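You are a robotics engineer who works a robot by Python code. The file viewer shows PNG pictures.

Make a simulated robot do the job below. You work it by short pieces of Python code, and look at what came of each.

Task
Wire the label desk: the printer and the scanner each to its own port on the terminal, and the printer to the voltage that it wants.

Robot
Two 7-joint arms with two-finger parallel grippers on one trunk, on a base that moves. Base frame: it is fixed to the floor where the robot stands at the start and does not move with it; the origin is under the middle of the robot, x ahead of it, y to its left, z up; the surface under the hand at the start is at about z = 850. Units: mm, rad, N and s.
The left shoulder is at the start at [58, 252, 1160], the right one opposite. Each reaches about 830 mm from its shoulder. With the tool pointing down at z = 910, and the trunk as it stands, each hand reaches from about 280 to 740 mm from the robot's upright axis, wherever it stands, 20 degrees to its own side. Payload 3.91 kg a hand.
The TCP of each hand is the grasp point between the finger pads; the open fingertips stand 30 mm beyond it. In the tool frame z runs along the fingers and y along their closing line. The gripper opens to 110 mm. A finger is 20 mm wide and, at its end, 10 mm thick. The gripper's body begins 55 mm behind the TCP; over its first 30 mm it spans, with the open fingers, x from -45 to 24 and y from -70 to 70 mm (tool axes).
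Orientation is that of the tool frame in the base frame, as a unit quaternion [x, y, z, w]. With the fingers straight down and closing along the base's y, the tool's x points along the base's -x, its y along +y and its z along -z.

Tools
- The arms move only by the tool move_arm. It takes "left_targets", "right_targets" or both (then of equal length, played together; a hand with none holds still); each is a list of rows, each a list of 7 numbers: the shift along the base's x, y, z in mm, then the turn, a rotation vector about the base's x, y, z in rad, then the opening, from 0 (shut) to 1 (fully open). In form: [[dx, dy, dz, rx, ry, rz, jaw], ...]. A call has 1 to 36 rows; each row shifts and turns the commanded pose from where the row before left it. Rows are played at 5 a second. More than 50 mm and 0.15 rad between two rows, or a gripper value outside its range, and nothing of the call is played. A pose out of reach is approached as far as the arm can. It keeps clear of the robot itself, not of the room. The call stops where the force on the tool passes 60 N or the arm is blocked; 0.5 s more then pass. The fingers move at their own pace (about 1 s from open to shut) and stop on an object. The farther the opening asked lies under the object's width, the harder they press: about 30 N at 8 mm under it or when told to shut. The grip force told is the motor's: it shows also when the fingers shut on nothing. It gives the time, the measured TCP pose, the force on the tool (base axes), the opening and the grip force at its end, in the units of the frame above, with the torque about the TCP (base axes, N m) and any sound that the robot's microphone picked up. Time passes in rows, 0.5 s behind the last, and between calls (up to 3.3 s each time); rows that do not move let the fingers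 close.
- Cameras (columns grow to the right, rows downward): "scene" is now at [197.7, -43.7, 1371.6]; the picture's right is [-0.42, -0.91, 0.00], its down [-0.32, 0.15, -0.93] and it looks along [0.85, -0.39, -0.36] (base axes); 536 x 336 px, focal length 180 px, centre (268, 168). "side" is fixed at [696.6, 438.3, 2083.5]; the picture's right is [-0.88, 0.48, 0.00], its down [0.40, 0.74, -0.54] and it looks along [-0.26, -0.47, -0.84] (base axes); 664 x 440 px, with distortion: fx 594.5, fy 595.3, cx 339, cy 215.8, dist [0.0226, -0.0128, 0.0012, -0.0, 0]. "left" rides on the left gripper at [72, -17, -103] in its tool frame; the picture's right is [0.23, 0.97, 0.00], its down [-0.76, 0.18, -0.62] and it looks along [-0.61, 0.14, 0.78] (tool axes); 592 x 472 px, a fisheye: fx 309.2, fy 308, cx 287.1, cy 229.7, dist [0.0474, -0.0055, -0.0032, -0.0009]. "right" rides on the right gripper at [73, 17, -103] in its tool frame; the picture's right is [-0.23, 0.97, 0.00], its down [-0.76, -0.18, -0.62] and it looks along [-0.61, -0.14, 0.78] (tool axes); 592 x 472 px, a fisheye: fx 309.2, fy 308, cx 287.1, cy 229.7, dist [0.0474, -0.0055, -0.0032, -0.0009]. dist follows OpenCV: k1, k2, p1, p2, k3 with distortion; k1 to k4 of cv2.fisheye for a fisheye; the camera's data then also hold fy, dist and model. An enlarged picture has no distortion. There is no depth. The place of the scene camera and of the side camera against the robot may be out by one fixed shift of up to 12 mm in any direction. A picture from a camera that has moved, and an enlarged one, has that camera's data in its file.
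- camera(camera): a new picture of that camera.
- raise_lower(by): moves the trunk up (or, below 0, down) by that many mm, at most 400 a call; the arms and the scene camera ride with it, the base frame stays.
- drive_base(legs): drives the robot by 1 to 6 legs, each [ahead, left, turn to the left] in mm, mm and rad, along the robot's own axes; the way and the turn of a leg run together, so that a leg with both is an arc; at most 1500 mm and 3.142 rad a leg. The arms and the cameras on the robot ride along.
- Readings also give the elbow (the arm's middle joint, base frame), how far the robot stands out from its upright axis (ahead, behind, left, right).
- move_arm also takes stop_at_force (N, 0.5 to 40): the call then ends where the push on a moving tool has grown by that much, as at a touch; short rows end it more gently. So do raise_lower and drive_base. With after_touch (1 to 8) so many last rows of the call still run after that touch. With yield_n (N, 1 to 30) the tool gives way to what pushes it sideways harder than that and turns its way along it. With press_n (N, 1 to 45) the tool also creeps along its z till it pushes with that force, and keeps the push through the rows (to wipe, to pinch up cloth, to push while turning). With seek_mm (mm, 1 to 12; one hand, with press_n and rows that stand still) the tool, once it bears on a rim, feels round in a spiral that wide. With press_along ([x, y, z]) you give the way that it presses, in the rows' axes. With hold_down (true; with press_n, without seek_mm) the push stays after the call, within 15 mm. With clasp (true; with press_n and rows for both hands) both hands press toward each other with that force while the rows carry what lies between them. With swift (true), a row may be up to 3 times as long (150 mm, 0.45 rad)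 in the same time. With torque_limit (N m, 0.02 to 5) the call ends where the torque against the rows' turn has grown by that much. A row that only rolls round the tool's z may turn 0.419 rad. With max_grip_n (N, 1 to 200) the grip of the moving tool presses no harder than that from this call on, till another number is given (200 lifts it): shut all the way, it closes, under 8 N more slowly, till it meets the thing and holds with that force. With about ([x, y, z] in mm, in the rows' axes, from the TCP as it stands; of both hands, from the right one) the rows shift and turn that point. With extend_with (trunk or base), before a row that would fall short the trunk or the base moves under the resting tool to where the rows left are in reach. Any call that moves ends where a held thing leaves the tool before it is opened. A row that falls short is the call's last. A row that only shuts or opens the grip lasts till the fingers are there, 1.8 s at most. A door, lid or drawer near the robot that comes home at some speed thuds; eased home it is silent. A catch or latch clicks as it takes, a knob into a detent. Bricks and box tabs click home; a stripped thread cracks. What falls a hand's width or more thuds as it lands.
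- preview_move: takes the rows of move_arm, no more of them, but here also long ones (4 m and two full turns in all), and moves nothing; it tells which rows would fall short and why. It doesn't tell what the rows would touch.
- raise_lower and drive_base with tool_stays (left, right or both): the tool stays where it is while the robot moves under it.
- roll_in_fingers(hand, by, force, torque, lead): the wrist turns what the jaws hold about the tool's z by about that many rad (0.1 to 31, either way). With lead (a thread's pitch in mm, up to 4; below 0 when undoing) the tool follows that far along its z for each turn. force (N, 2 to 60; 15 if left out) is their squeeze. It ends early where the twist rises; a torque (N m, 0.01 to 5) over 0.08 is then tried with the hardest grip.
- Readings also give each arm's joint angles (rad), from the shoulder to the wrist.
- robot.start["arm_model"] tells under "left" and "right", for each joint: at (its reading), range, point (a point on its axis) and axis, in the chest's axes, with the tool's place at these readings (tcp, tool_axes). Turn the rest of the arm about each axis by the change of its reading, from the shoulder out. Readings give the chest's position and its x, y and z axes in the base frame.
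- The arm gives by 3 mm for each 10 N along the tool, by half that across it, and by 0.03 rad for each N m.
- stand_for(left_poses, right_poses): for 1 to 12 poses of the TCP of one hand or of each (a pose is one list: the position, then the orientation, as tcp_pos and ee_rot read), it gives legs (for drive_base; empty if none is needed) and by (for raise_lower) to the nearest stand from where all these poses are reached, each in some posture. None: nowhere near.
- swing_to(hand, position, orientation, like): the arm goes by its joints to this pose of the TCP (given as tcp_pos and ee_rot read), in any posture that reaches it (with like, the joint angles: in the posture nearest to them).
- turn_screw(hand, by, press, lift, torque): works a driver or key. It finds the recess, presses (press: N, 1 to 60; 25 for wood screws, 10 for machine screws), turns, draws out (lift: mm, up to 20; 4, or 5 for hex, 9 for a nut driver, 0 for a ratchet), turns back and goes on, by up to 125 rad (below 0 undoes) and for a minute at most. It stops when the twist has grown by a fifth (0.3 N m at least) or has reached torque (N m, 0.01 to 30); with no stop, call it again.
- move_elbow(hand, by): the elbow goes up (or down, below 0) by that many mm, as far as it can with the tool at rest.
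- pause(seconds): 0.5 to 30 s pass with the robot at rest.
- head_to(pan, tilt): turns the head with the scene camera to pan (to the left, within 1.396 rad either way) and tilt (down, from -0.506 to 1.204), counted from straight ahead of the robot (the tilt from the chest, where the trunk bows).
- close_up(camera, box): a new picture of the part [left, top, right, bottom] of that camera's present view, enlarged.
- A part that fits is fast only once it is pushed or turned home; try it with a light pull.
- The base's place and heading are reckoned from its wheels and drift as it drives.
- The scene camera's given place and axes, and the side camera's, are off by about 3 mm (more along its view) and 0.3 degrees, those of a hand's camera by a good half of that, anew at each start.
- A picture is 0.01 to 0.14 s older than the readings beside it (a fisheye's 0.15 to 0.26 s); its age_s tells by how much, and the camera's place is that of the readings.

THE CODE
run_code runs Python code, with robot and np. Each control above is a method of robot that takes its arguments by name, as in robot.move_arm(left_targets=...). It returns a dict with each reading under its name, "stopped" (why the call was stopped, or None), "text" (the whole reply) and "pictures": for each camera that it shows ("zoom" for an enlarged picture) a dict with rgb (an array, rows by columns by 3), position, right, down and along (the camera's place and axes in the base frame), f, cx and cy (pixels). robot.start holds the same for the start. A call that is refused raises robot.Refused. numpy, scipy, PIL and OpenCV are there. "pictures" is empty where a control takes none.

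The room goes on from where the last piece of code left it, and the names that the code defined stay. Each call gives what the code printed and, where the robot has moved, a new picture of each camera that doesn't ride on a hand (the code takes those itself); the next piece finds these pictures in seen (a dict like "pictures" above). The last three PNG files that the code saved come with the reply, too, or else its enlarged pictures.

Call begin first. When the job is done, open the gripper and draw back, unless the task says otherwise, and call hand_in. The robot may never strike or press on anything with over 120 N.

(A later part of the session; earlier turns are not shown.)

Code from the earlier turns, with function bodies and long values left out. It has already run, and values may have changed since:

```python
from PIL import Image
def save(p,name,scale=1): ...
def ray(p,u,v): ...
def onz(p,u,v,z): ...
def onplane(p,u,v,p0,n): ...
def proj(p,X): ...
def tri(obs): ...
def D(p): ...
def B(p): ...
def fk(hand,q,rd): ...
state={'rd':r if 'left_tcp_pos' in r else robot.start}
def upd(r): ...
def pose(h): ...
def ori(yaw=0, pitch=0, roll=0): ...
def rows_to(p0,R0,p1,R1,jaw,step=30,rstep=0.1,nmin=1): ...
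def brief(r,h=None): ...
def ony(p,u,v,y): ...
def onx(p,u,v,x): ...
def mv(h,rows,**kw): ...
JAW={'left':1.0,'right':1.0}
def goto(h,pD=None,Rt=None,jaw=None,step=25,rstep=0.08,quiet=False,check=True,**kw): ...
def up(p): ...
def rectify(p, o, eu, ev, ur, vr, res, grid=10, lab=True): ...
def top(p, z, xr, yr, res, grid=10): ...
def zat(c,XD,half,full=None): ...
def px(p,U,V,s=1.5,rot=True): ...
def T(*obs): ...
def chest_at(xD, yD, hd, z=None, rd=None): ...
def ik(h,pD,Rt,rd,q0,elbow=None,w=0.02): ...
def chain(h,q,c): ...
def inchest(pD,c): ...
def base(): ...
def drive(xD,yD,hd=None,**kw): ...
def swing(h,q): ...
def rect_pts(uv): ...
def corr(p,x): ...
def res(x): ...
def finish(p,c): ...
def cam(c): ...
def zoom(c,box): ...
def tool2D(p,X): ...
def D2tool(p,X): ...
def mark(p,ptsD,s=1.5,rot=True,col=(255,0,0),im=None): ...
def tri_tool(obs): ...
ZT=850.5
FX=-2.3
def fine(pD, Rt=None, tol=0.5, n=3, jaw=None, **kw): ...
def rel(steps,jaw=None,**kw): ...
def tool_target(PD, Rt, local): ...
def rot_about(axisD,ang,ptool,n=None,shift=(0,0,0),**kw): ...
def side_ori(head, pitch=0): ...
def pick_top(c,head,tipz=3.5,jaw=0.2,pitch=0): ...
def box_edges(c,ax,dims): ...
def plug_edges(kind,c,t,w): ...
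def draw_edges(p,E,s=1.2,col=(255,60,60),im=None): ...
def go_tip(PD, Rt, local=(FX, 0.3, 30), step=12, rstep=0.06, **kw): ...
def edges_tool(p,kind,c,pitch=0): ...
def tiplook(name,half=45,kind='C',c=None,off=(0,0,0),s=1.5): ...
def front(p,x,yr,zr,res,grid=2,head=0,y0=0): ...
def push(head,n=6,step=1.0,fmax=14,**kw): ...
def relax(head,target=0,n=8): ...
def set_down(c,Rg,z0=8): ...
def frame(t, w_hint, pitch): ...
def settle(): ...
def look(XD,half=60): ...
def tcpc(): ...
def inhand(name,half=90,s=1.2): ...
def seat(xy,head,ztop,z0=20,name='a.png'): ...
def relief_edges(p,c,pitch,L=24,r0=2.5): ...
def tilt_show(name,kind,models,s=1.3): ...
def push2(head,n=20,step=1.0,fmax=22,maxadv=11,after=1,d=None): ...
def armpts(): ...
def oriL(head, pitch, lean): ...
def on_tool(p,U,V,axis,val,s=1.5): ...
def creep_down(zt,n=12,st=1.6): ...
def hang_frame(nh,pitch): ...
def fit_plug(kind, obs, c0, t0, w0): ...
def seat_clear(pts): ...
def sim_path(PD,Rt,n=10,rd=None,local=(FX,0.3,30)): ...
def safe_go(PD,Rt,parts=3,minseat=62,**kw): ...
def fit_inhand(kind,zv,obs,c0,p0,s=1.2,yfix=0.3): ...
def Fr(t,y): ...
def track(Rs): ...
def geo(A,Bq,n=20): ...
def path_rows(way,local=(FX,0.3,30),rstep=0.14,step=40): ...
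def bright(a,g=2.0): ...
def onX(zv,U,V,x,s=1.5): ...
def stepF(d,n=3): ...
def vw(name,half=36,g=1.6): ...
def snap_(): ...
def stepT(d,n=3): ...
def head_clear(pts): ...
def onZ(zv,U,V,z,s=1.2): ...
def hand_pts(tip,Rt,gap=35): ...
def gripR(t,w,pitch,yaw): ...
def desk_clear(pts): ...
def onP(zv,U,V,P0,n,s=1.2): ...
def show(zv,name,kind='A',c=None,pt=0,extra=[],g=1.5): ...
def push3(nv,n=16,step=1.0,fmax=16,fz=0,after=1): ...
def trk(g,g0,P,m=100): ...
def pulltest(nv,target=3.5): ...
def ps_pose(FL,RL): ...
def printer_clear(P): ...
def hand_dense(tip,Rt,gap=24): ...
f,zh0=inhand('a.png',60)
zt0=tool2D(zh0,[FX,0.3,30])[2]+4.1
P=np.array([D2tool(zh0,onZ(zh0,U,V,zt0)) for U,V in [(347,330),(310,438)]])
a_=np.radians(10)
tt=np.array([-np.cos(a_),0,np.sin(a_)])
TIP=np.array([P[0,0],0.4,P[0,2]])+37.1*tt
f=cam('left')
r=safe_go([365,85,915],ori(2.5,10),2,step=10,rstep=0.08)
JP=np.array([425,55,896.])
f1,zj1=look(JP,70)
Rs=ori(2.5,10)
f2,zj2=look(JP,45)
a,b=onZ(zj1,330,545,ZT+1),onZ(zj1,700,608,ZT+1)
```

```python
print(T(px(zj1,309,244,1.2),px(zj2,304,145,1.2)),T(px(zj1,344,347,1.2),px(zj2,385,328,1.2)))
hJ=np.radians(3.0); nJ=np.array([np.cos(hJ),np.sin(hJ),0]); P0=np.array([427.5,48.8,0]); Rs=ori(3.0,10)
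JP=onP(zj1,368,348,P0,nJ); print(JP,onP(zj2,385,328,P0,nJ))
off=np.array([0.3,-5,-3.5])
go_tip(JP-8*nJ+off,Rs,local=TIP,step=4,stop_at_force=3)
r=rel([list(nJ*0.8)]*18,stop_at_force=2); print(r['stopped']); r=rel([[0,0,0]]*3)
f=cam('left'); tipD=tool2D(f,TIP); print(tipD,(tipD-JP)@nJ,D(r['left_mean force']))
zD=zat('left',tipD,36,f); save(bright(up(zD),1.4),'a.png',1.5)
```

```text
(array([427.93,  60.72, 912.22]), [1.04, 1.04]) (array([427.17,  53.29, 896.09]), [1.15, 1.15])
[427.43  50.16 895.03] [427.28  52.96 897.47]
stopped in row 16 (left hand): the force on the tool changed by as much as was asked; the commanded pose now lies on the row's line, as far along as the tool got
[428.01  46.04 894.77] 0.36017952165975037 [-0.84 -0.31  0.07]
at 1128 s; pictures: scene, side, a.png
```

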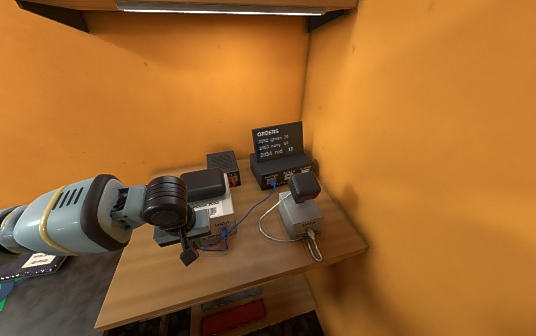

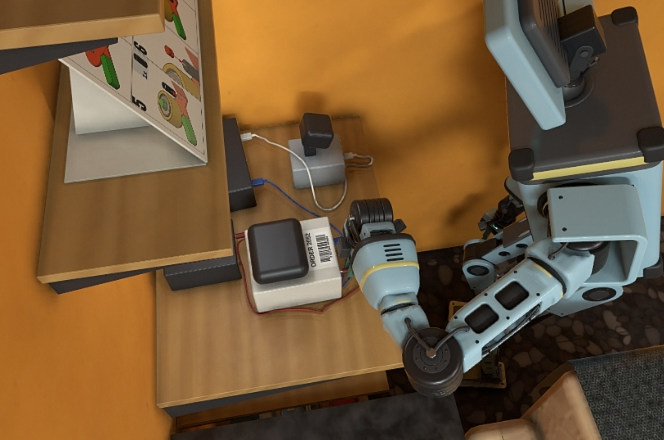

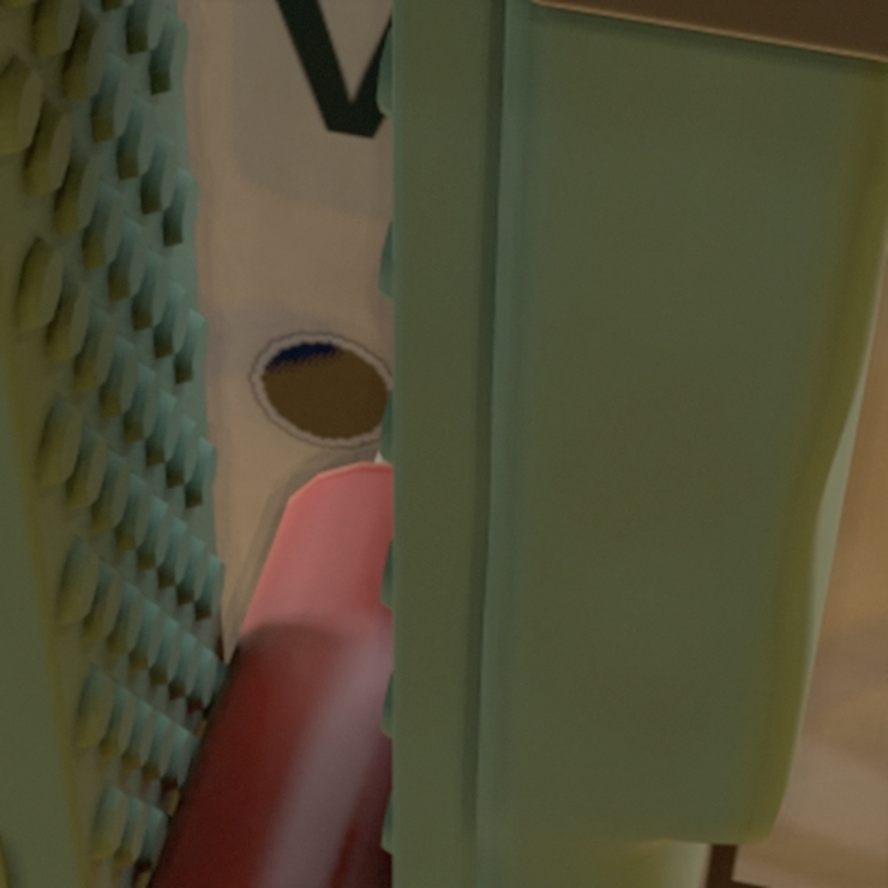

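```python
def circ(zv,c,t,r):
    n_=np.cross(t,[0,1,0]); P=[tool2D(zv,c+r*(np.cos(k)*np.array([0,1,0])+np.sin(k)*n_)) for k in np.linspace(0,2*np.pi,25)]; return list(zip(P[:-1],P[1:]))
im=Image.fromarray(bright(up(zD),1.4)).resize((888,888),Image.LANCZOS); draw_edges(zD,circ(zD,TIP-9*tt,tt,5.8)+circ(zD,TIP-2.7*tt,tt,2.75),1.5,col=(0,255,255),im=im).save('c.png')
Hc=onP(zD,326,390,tipD,nJ,1.5); dlt=Hc-tipD; dlt-=nJ*(dlt@nJ); print(Hc,dlt)
rel([list(-nJ*1.5)]*2); rel([list(dlt/3)]*3+[[0,0,0]]*2)
f=cam('left'); print(tool2D(f,TIP)); 
u_,v_=proj(f,B(tool2D(f,TIP)))[0]; BOX=[round(u_)-45,round(v_)-45,round(u_)+45,round(v_)+45]
za_,_=snap_(); save(bright(up(za_),1.5),'a.png',1.3)
r=rel([list(nJ*0.7)]*16,stop_at_force=3); print(r['stopped']); r=rel([[0,0,0]]*3); f=cam('left'); print(tool2D(f,TIP),(tool2D(f,TIP)-tipD)@nJ,D(r['left_mean force']))
z0,g0=snap_(); save(bright(up(z0),1.5),'b.png',1.3)
```

```text
[427.71  51.7  896.45] [-0.3   5.66  1.69]
[425.55  50.96 897.11]
stopped in row 6 (left hand): the force on the tool changed by as much as was asked; the commanded pose now lies on the row's line, as far along as the tool got
[428.6   51.35 895.19] 0.8723683551570566 [-0.06  0.09 -0.44]
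at 1132 s; pictures: scene, side, c.png, a.png, b.png
```

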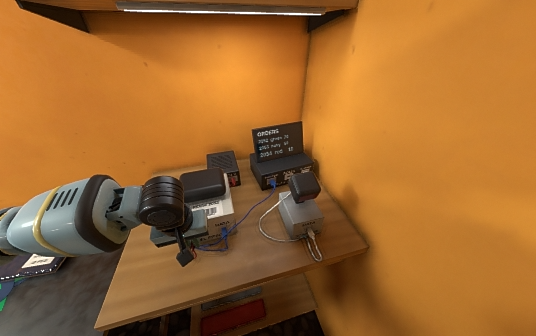

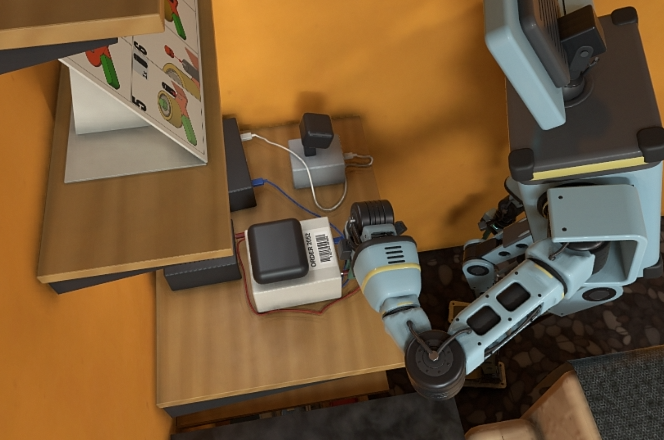

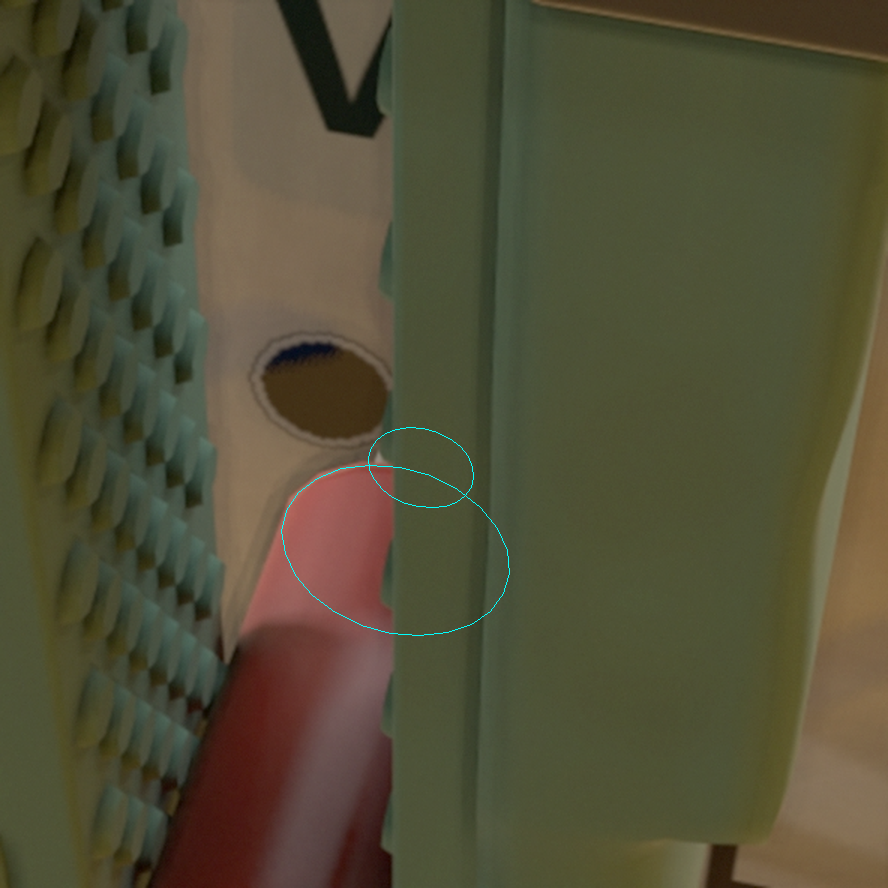

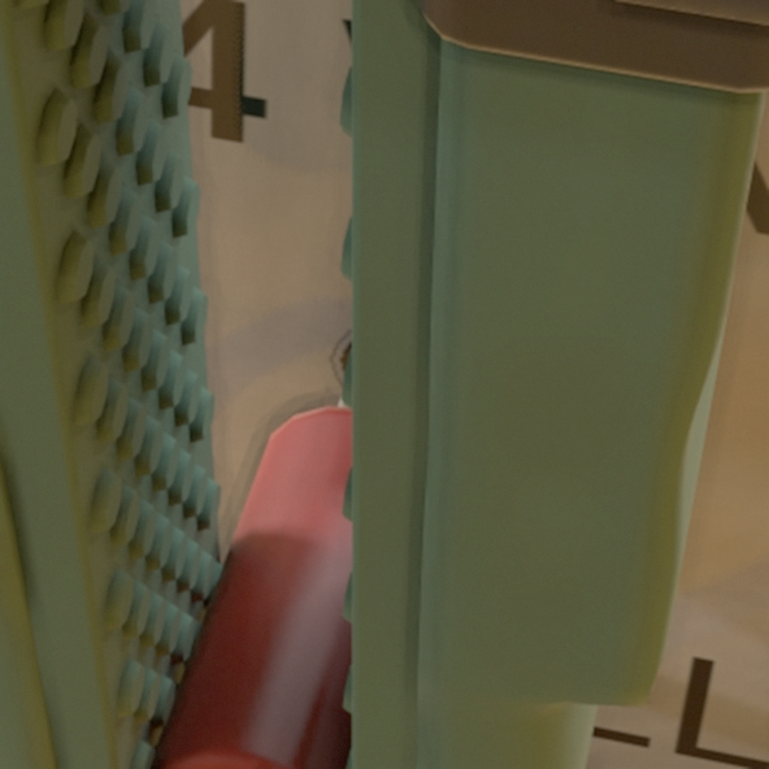

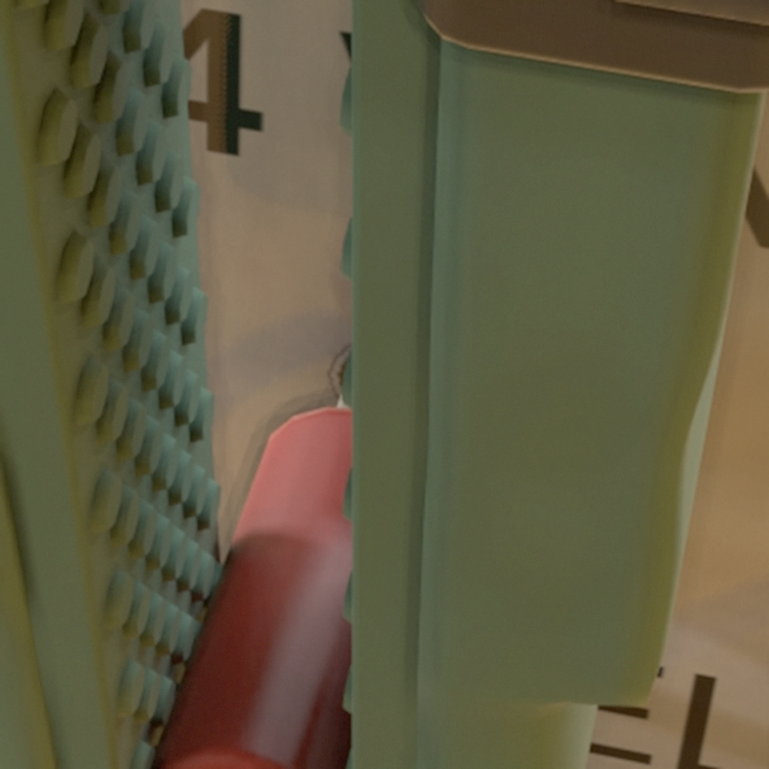

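```python
PATCH={'A':(142,5,208,125),'plug':(190,320,262,400)}
ok,z=push3(nJ,n=5,fz=0,fmax=6); f=cam('left'); print(tool2D(f,TIP),(tool2D(f,TIP)-tipD)@nJ); save(bright(up(z),1.5),'b.png',1.3)
```

```text
[1.  0.1 0. ] F [-1.1  0.6  0.3] x [428.6  51.3 895.2] {'A': (-2.3, 4.6, 0.98), 'plug': (0.0, 0.1, 0.99)} []
[1.  0.1 0. ] F [-1.9  0.9 -0.3] x [428.6  51.3 895.2] {'A': (-4.3, 8.4, 0.97), 'plug': (0.0, 0.1, 0.99)} []
[1.  0.1 0. ] F [-2.1  0.7 -0.7] x [428.6  51.3 895.2] {'A': (-5.5, 11.0, 0.95), 'plug': (0.0, 0.1, 0.98)} []
[1.  0.1 0. ] F [-3.7 -0.1 -0.2] x [428.6  51.3 895.2] {'A': (-8.5, 18.9, 0.91), 'plug': (0.1, 0.2, 0.98)} []
[1.  0.1 0. ] F [-3.4  0.1 -0. ] x [428.6  51.3 895.2] {'A': (-8.5, 18.9, 0.91), 'plug': (0.1, 0.2, 0.98)} []
[431.16  51.99 895.92] 3.4638908476278787
at 1137 s; pictures: scene, side, b.png
```

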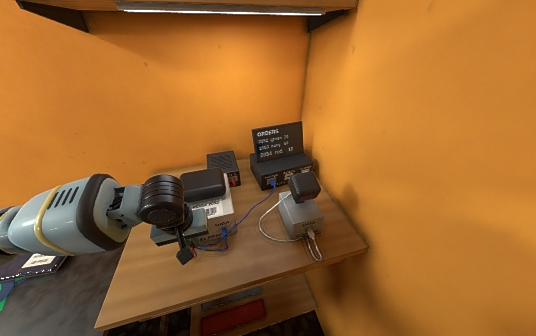

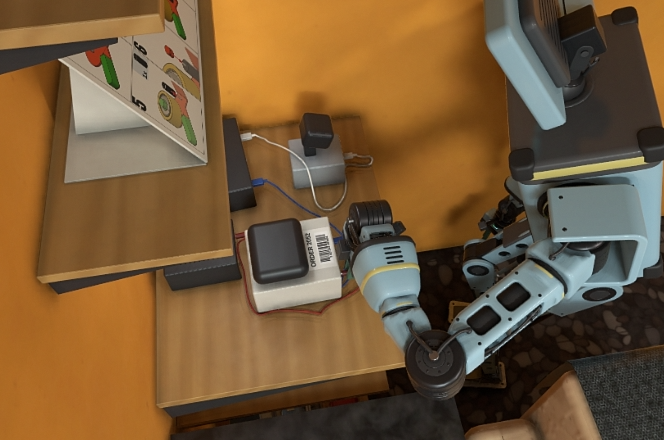

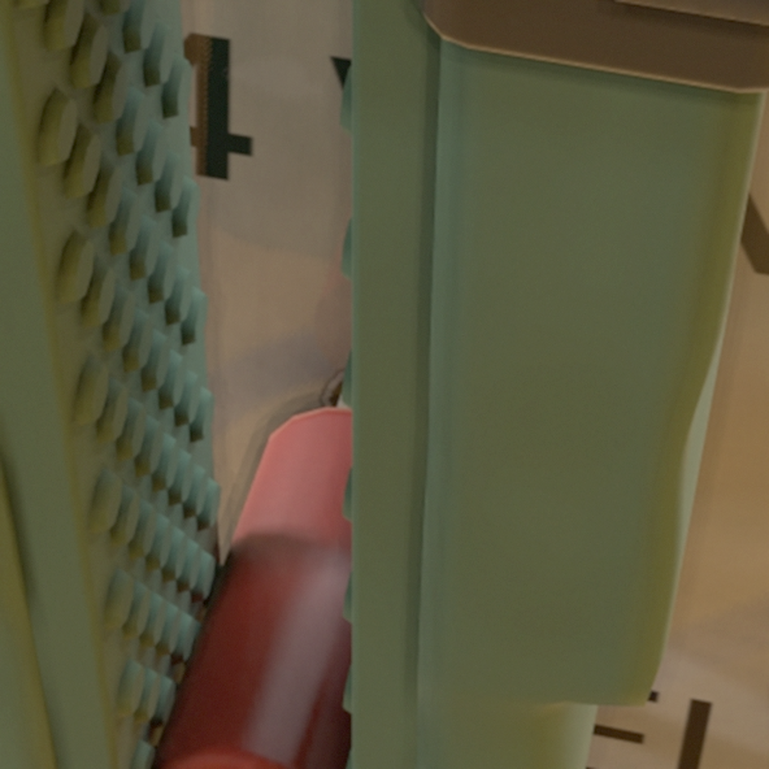

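```python
PATCH={'A':(160,55,208,125),'plug':(190,320,262,400)}
for i in range(5):
    F,t,ex,z=stepT([0.2,0,-0.6])
    if F[2]>3: break
ok,z=push3(nJ,n=14,fz=4,fmax=18); print(ok); f=cam('left'); print(tool2D(f,TIP),(tool2D(f,TIP)-tipD)@nJ); save(bright(up(z),1.5),'b.png',1.3)
```

```text
[ 0.2  0.  -0.6] F [-3.8 -1.2 -1. ] x [431.2  52.  895.9] {'A': (-11.6, 25.0, 0.95), 'plug': (0.2, 0.4, 0.96)} []
[ 0.2  0.  -0.6] F [-3.6 -0.4  1.5] x [431.2  52.  895.9] {'A': (-11.8, 24.3, 0.95), 'plug': (0.2, 0.4, 0.96)} []
[ 0.2  0.  -0.6] F [-3.7 -0.9  1.4] x [431.2  52.  895.9] {'A': (-11.8, 24.3, 0.95), 'plug': (0.2, 0.4, 0.96)} []
[ 0.2  0.  -0.6] F [-5.8  0.5  3.8] x [431.2  52.  895.9] {'A': (-12.9, 26.1, 0.94), 'plug': (0.2, 0.4, 0.95)} []
[ 1.   0.1 -0.4] F [-7.1  0.8  4.2] x [431.2  52.  895.9] {'A': (-14.6, 30.3, 0.91), 'plug': (0.1, 0.3, 0.94)} []
[1.  0.1 0. ] F [-7.7  1.1  3.9] x [431.2  52.  895.9] {'A': (-15.3, 32.2, 0.9), 'plug': (0.1, 0.3, 0.93)} []
[1.  0.4 0. ] F [-9.8  0.3  3.8] x [431.2  52.  895.9] {'A': (-17.2, 38.3, 0.86), 'plug': (0.2, 0.4, 0.9)} []
[1.  0.1 0. ] F [-9.9 -0.2  4.2] x [431.2  52.  895.9] {'A': (-17.6, 39.2, 0.85), 'plug': (-0.9, 2.0, 0.89)} []
[1.  0.1 0. ] F [-7.9 -1.2  3.1] x [431.2  52.  895.9] {'A': (-22.1, 58.0, 0.72), 'plug': (-3.0, 9.0, 0.72)} []
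[1.  0.1 0. ] F [-7.8 -0.3  5.8] x [431.2  52.  895.9] {'A': (86.1, 48.5, 0.68), 'plug': (-91.3, 100.0, 0.69)} ['heard: snap']
[1.  0.1 0.4] F [-8.7  0.2  4. ] x [431.2  52.  895.9] {'A': (85.3, 56.5, 0.71), 'plug': (-91.4, 100.0, 0.69)} []
True
[437.2   52.76 895.31] 9.532965832349554
at 1149 s; pictures: scene, side, b.png
```

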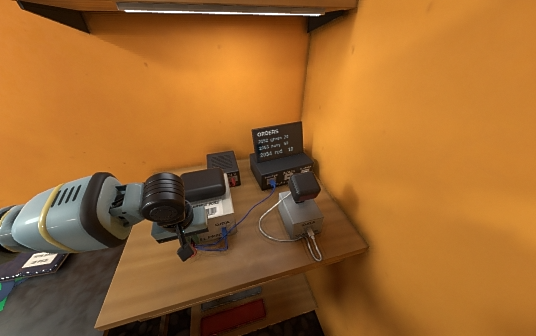

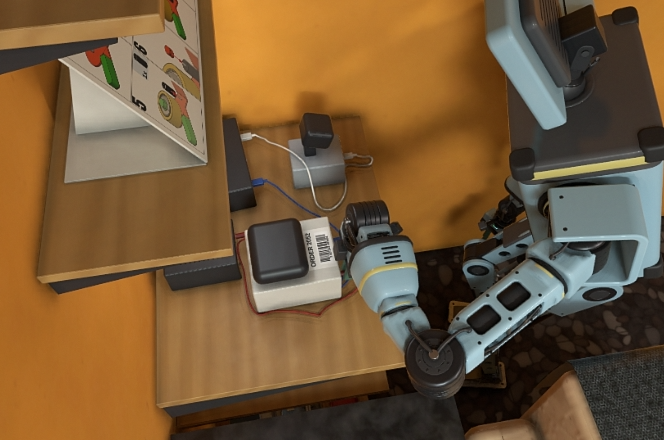

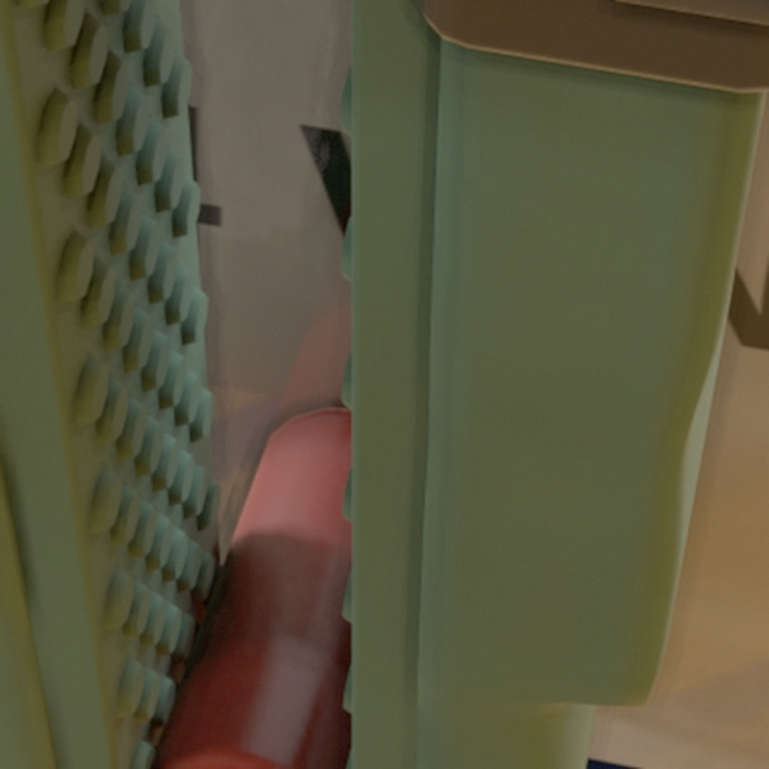

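```python
z0,g0=snap_(); PATCH={'A':(225,85,268,185),'plug':(190,320,262,400)}
F,t,ex,z=stepT([0.8,0,0])
z=pulltest(nJ)
rel([[0,0,0]],jaw=0.15); r=rel([[0,0,0]],jaw=0.2)
zT=D(Rs.apply([0,0,1]))
r=rel([list(-zT*5)]*8,stop_at_force=4); brief(r,'left'); r=rel([list(-zT*10+np.array([-5,0,0]))]*2)
JAW['left']=1.0
safe_go([350,15,965],ori(3,10),1)
f,z=look([415,15,896],100); save(bright(up(z),1.2),'a.png',1.4); save(up(f),'b.png',1.3)
```

```text
[0.8 0.  0. ] F [-10.6  -0.    4.1] x [437.2  52.8 895.3] {'A': (-0.3, 0.5, 1.0), 'plug': (-0.0, 0.0, 1.0)} []
[-2.  -0.   0.5] F [-4.2 -2.3  1.1] x [437.2  52.8 895.3] {'A': (0.8, -0.4, 0.99), 'plug': (0.1, 0.2, 1.0)} []
[-2.  -0.5  0.2] F [-1.3 -2.   1.4] x [437.2  52.8 895.3] {'A': (0.9, -1.2, 0.99), 'plug': (0.1, 0.2, 1.0)} []
[-2.  -0.5  0.3] F [ 3.9 -2.5  1.3] x [437.2  52.8 895.3] {'A': (1.2, -3.0, 0.99), 'plug': (0.2, 0.2, 0.99)} []
[ 1.2 -0.9  0.5] F [2.5 0.4 0.7] x [437.2  52.8 895.3] {'A': (0.3, -2.1, 0.99), 'plug': (0.1, 0.0, 0.99)} []
[0.9 0.1 0.2] F [0.5 2.3 0.6] x [437.2  52.8 895.3] {'A': (-0.2, -0.9, 0.99), 'plug': (-0.1, -0.3, 0.99)} []
[0.2 0.8 0.2] F [0.3 0.6 0.2] x [437.2  52.8 895.3] {'A': (0.0, -1.0, 0.99), 'plug': (-0.0, -0.1, 1.0)} []
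left tcpD [396.17  48.44 959.8 ] F_D [0.06 0.44 0.  ] gap 22.2 gf 0.2 elbowD [ 311.77  352.38 1129.6 ] q [1.768, 0.838, -1.421, 2.105, 1.276, -1.637, 1.539]
  | left joints allow a turn about the tool's z of: [4.538, -1.571]
  | stops so far: 2
 part 1 elbow [ 327.  319. 1144.] seat 305 head 291 []
at 1164 s; pictures: scene, side, a.png, b.png
```

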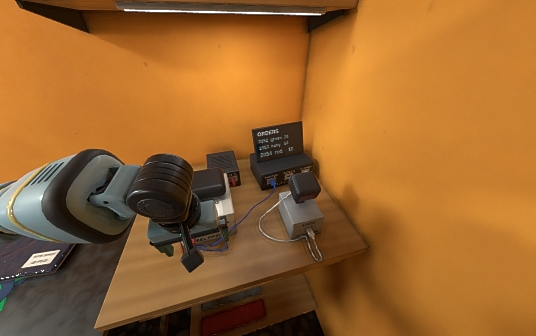

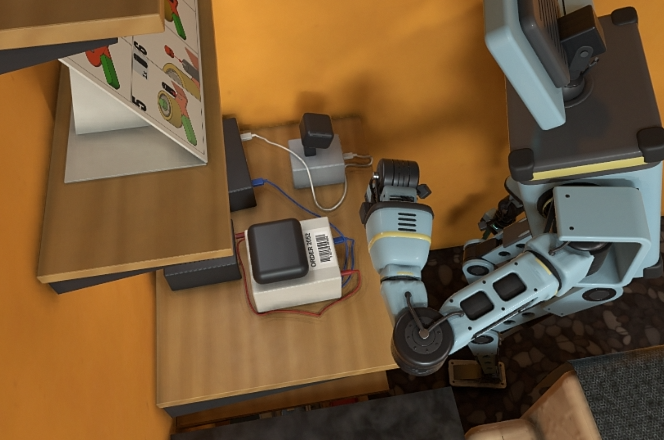

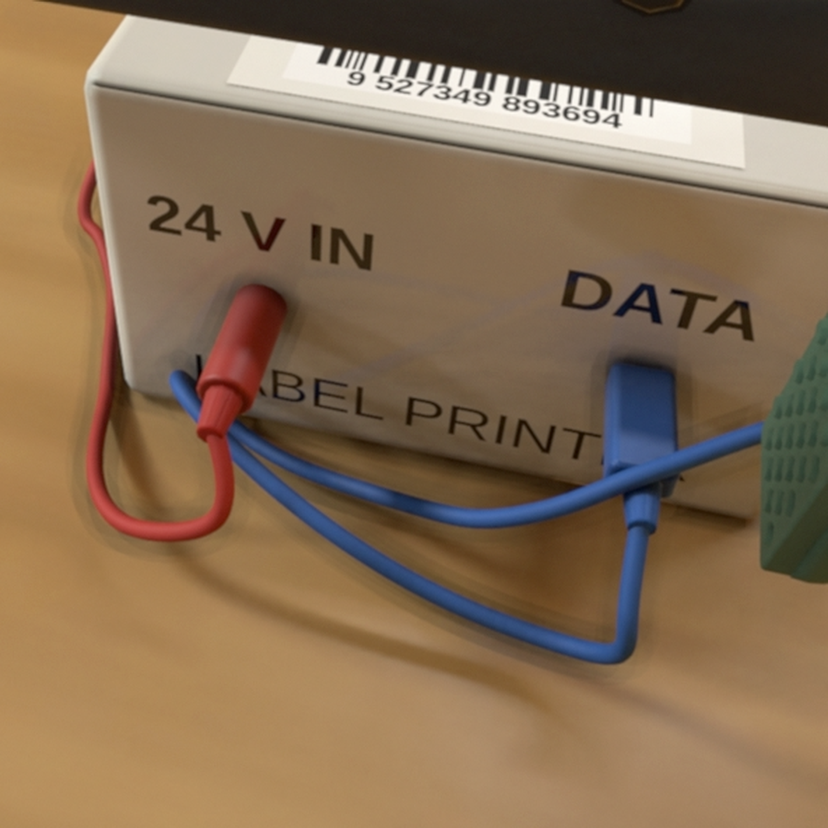

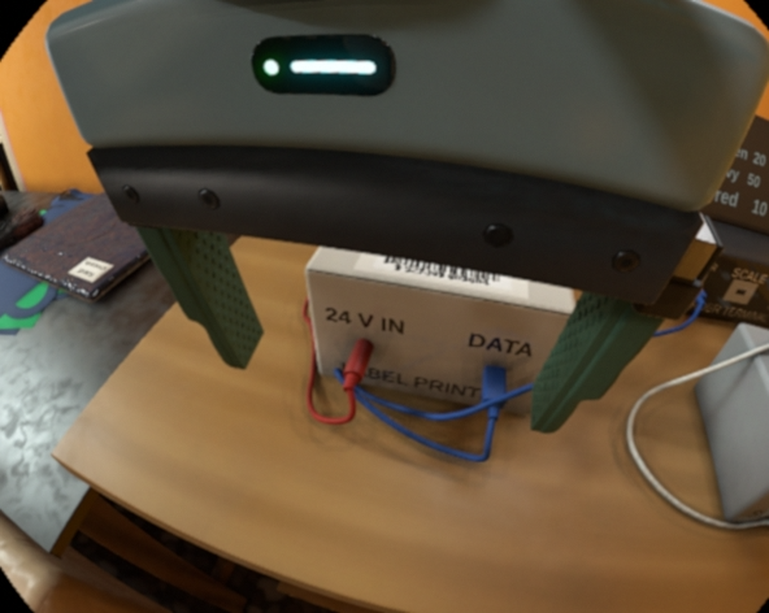

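```python
safe_go([300,0,1060],ori(0,10),2,step=15)
r=drive(-200,-48,-10); robot.pause(seconds=3); upd(robot.head_to(pan=-0.05,tilt=0.5))
s=cam('side'); s0=robot.start['pictures']['side']
save(np.hstack([s0['rgb'][100:440,130:600],s['rgb'][100:440,130:600]]),'a.png',1.7)
sc=cam('scene')
ims=[bright(zat('scene',X,h,sc)['rgb'],1.4) for X,h in (([420,15,896],26),([640,-70,896],16),([605,-300,896],30),([370,-276,896],22))]
save(np.vstack([np.hstack(ims[:2]),np.hstack(ims[2:])]),'b.png',1.2)
zs=zat('side',[560,-120,880],130,s); save(zs,'c.png',1.8)
```

```text
part 1 elbow [ 332.  311. 1182.] seat 322 head 319 []
 part 2 elbow [ 335.  292. 1226.] seat 336 head 350 []
base [-200.5  -50.3   -9.9] stands [406.0, 280.0, 496.0, 339.0]
left tcpD [ 176.59   19.55 1091.6 ] F_D [ 0.   0.  -0.4] gap 109.3 gf 0.1 elbowD [ 201.64  315.   1223.8 ] q [2.129, 0.644, -1.361, 2.283, 1.707, -1.775, 1.887]
right tcpD [-224.08 -281.25  362.3 ] F_D [0.57 0.19 0.5 ] gap 21.5 gf 0.0 elbowD [-290.31 -302.97  855.1 ] q [0.019, 0.072, -0.251, 0.586, -2.103, 0.016, -1.552]
  | stops so far: 2
at 1172 s; pictures: scene, side, a.png, b.png, c.png
```

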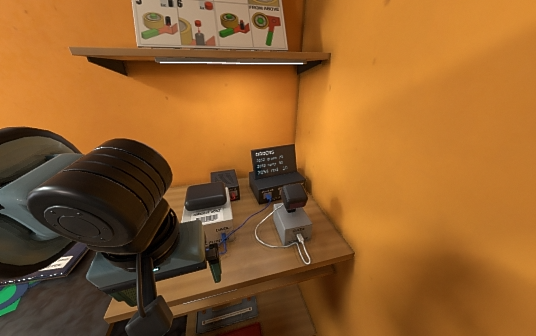

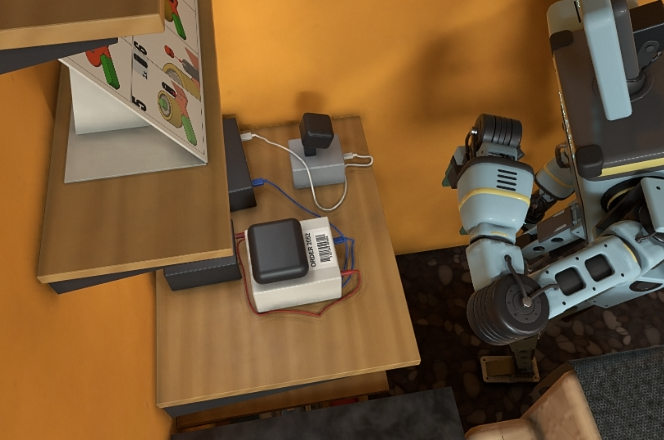

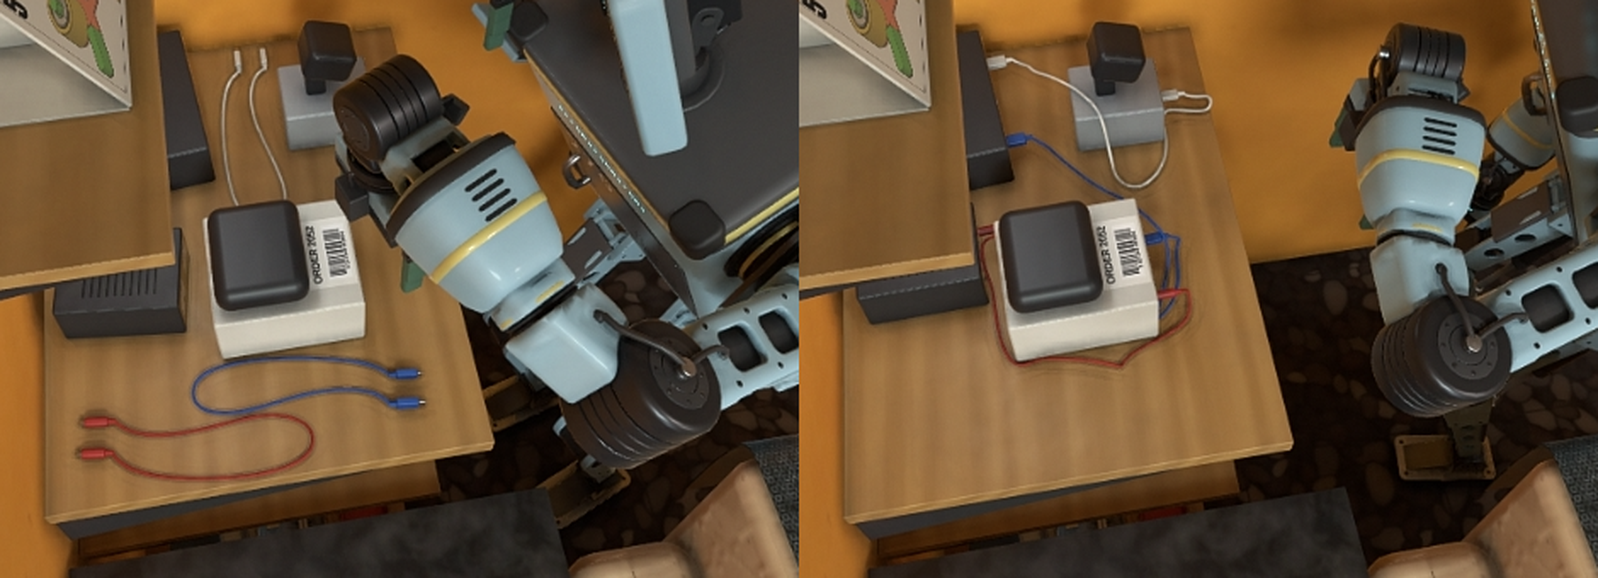

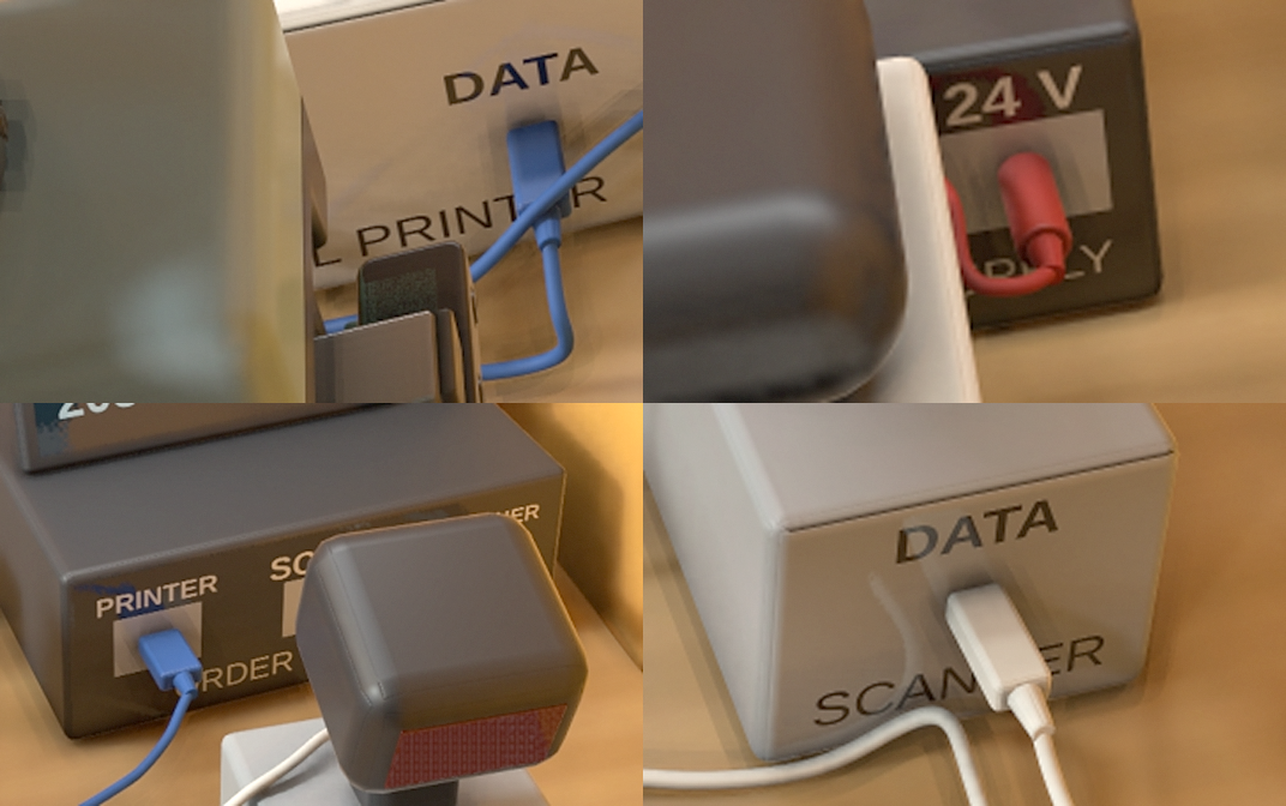

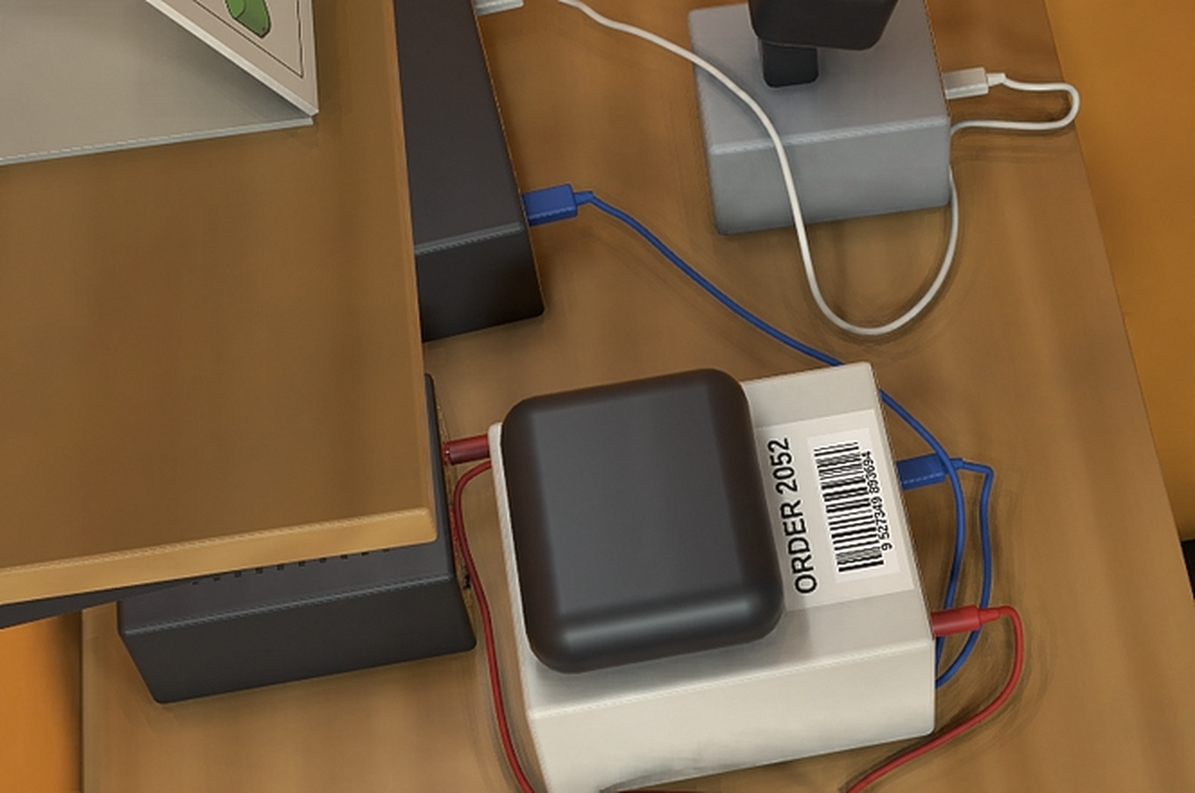

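```python
def sz(p,U,V,z=ZT): return D(onz(p,(U+.5)/1.7-.5+130,(V+.5)/1.7-.5+100,z))
for nm,a,b in (('PS front-left',(186,331),(188,305)),('PS rear-left',(66,337),(72,323)),('printer rear-left',(222,358),(218,359)),('printer front-left',(365,335),(361,335)),('scanner rear-left',(287,149),(280,149)),('terminal front-left',(214,181),(214,181))):
    print(nm,np.linalg.norm(sz(s,*a)-sz(s,*b)).round(1))
A0,B0,A1,B1=sz(s,186,331),sz(s,66,337),sz(s,188,305),sz(s,72,323)
ca,ha,_=ps_pose(A0,B0); cb,hb,_=ps_pose(A1,B1); print('PS centre moved',np.linalg.norm(ca-cb).round(1),'turn',np.degrees(hb-ha).round(1))
ims=[bright(zat('side',X,24,s)['rgb'],1.2) for X in ([605,-378,896],[588,-227,896],[365,-276,896],[412,10,896])]
save(np.vstack([np.hstack(ims[:2]),np.hstack(ims[2:])]),'a.png',1.0)
r=settle(); brief(r)
```

```text
PS front-left 38.4
PS rear-left 20.9
printer rear-left 5.3
printer front-left 5.3
scanner rear-left 10.4
terminal front-left 0.0
heading -6.4 centre [718.  -27.3 850.5] jack [635.5 -45.2 850.5] len 158.0 RR [791. -91. 850.]
heading 0.3 centre [717.7 -56.3 850.5] jack [637.8 -83.8 850.5] len 155.0 RR [ 798. -111.  850.]
PS centre moved 29.0 turn 6.8
left tcpD [ 176.97   19.68 1091.3 ] F_D [-0.25  0.12  0.3 ] gap 109.3 gf 0.0 elbowD [ 201.64  315.   1223.8 ] q [2.129, 0.644, -1.361, 2.283, 1.707, -1.775, 1.887]
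right tcpD [-224.24 -281.09  362.3 ] F_D [ 0.16  0.16 -0.5 ] gap 21.5 gf 0.0 elbowD [-291.34 -301.53  855.8 ] q [0.019, 0.072, -0.251, 0.586, -2.103, 0.016, -1.552]
  | stops so far: 2
at 1173 s; pictures: scene, side, a.png
```

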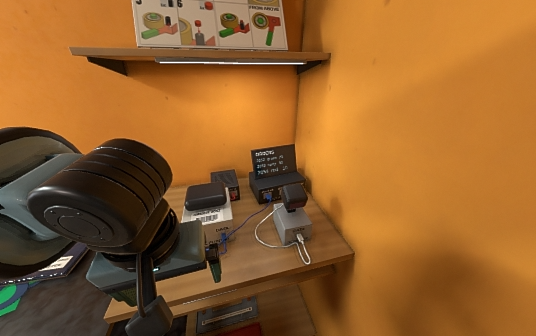

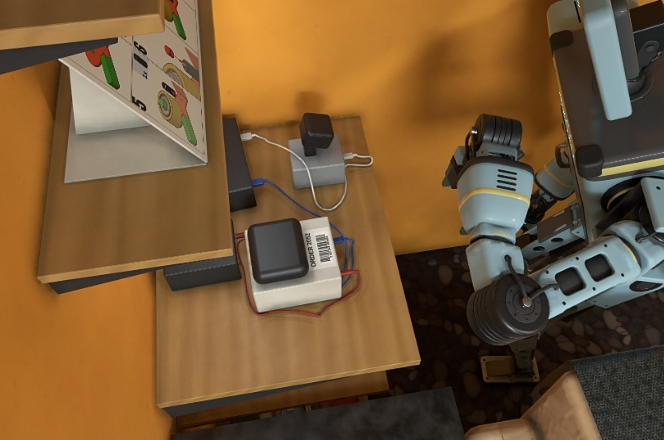

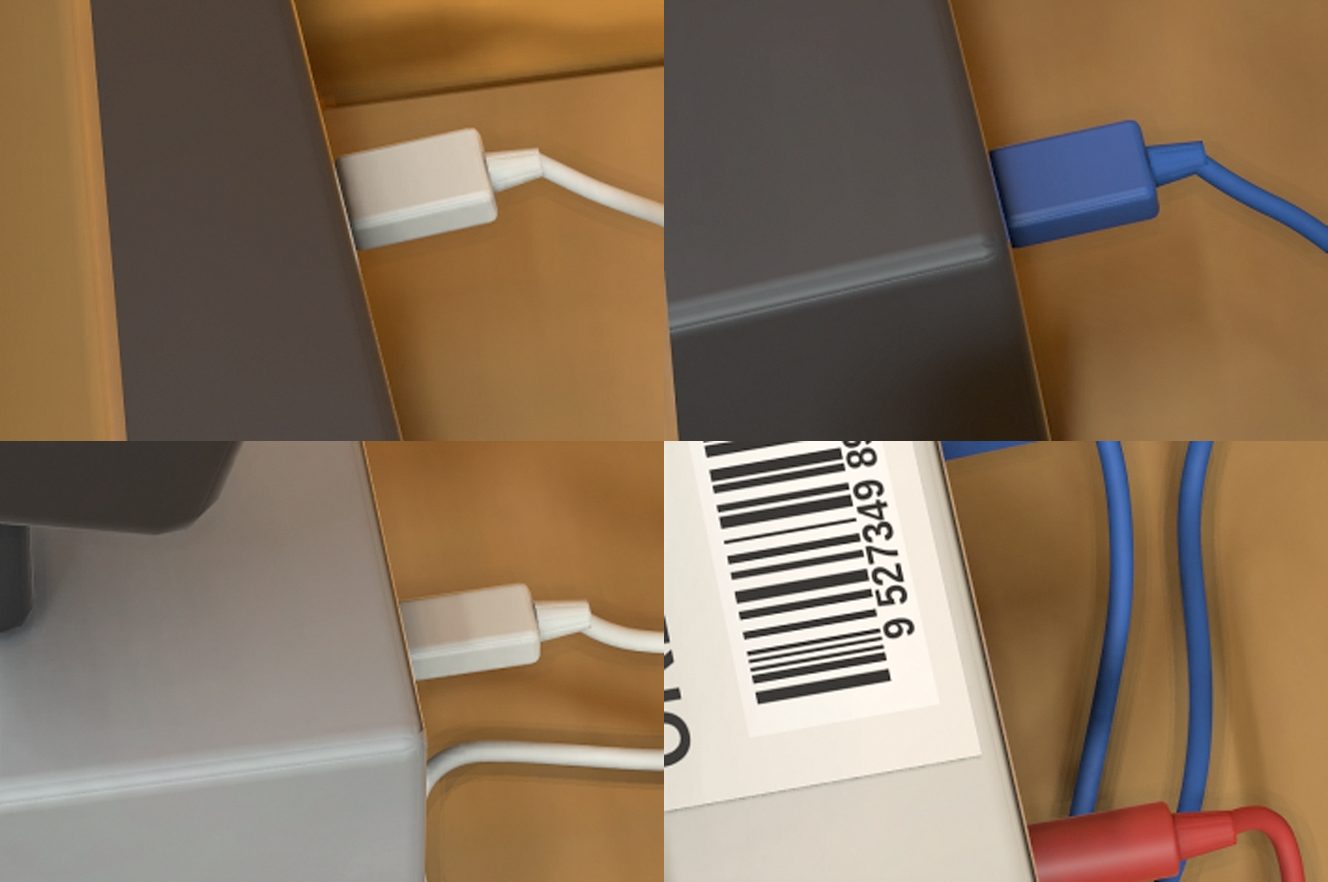

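```python
r=upd(robot.move_arm(right_targets=[[0,0,0,0,0,0,1.0]]*2)); brief(r)
```

```text
left tcpD [ 176.97   19.68 1091.3 ] F_D [-0.16  0.16 -0.2 ] gap 109.3 gf 0.0 elbowD [ 201.64  315.   1223.8 ] q [2.129, 0.644, -1.361, 2.283, 1.707, -1.775, 1.887]
right tcpD [-224.24 -281.09  362.3 ] F_D [0.82 0.07 0.1 ] gap 109.8 gf 0.0 elbowD [-291.34 -301.53  855.8 ] q [0.019, 0.072, -0.251, 0.586, -2.103, 0.016, -1.552]
  | right joints allow a turn about the tool's z of: [1.92, -0.349]
  | stops so far: 2
at 1174 s; pictures: scene, side
```

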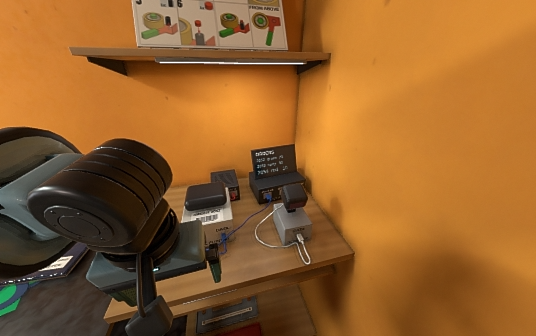

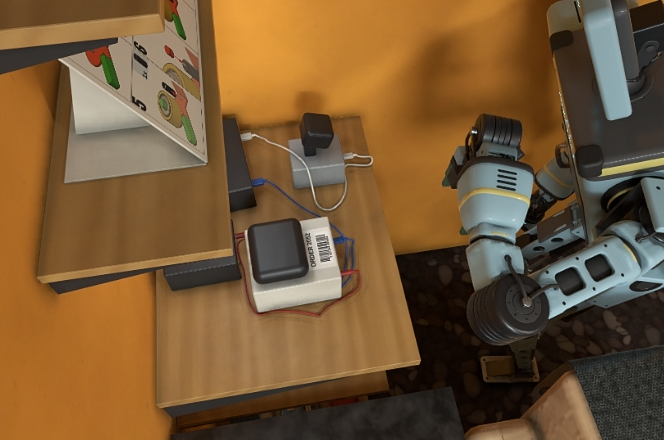

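Request:
hand_in()

```text
Handed in.
```

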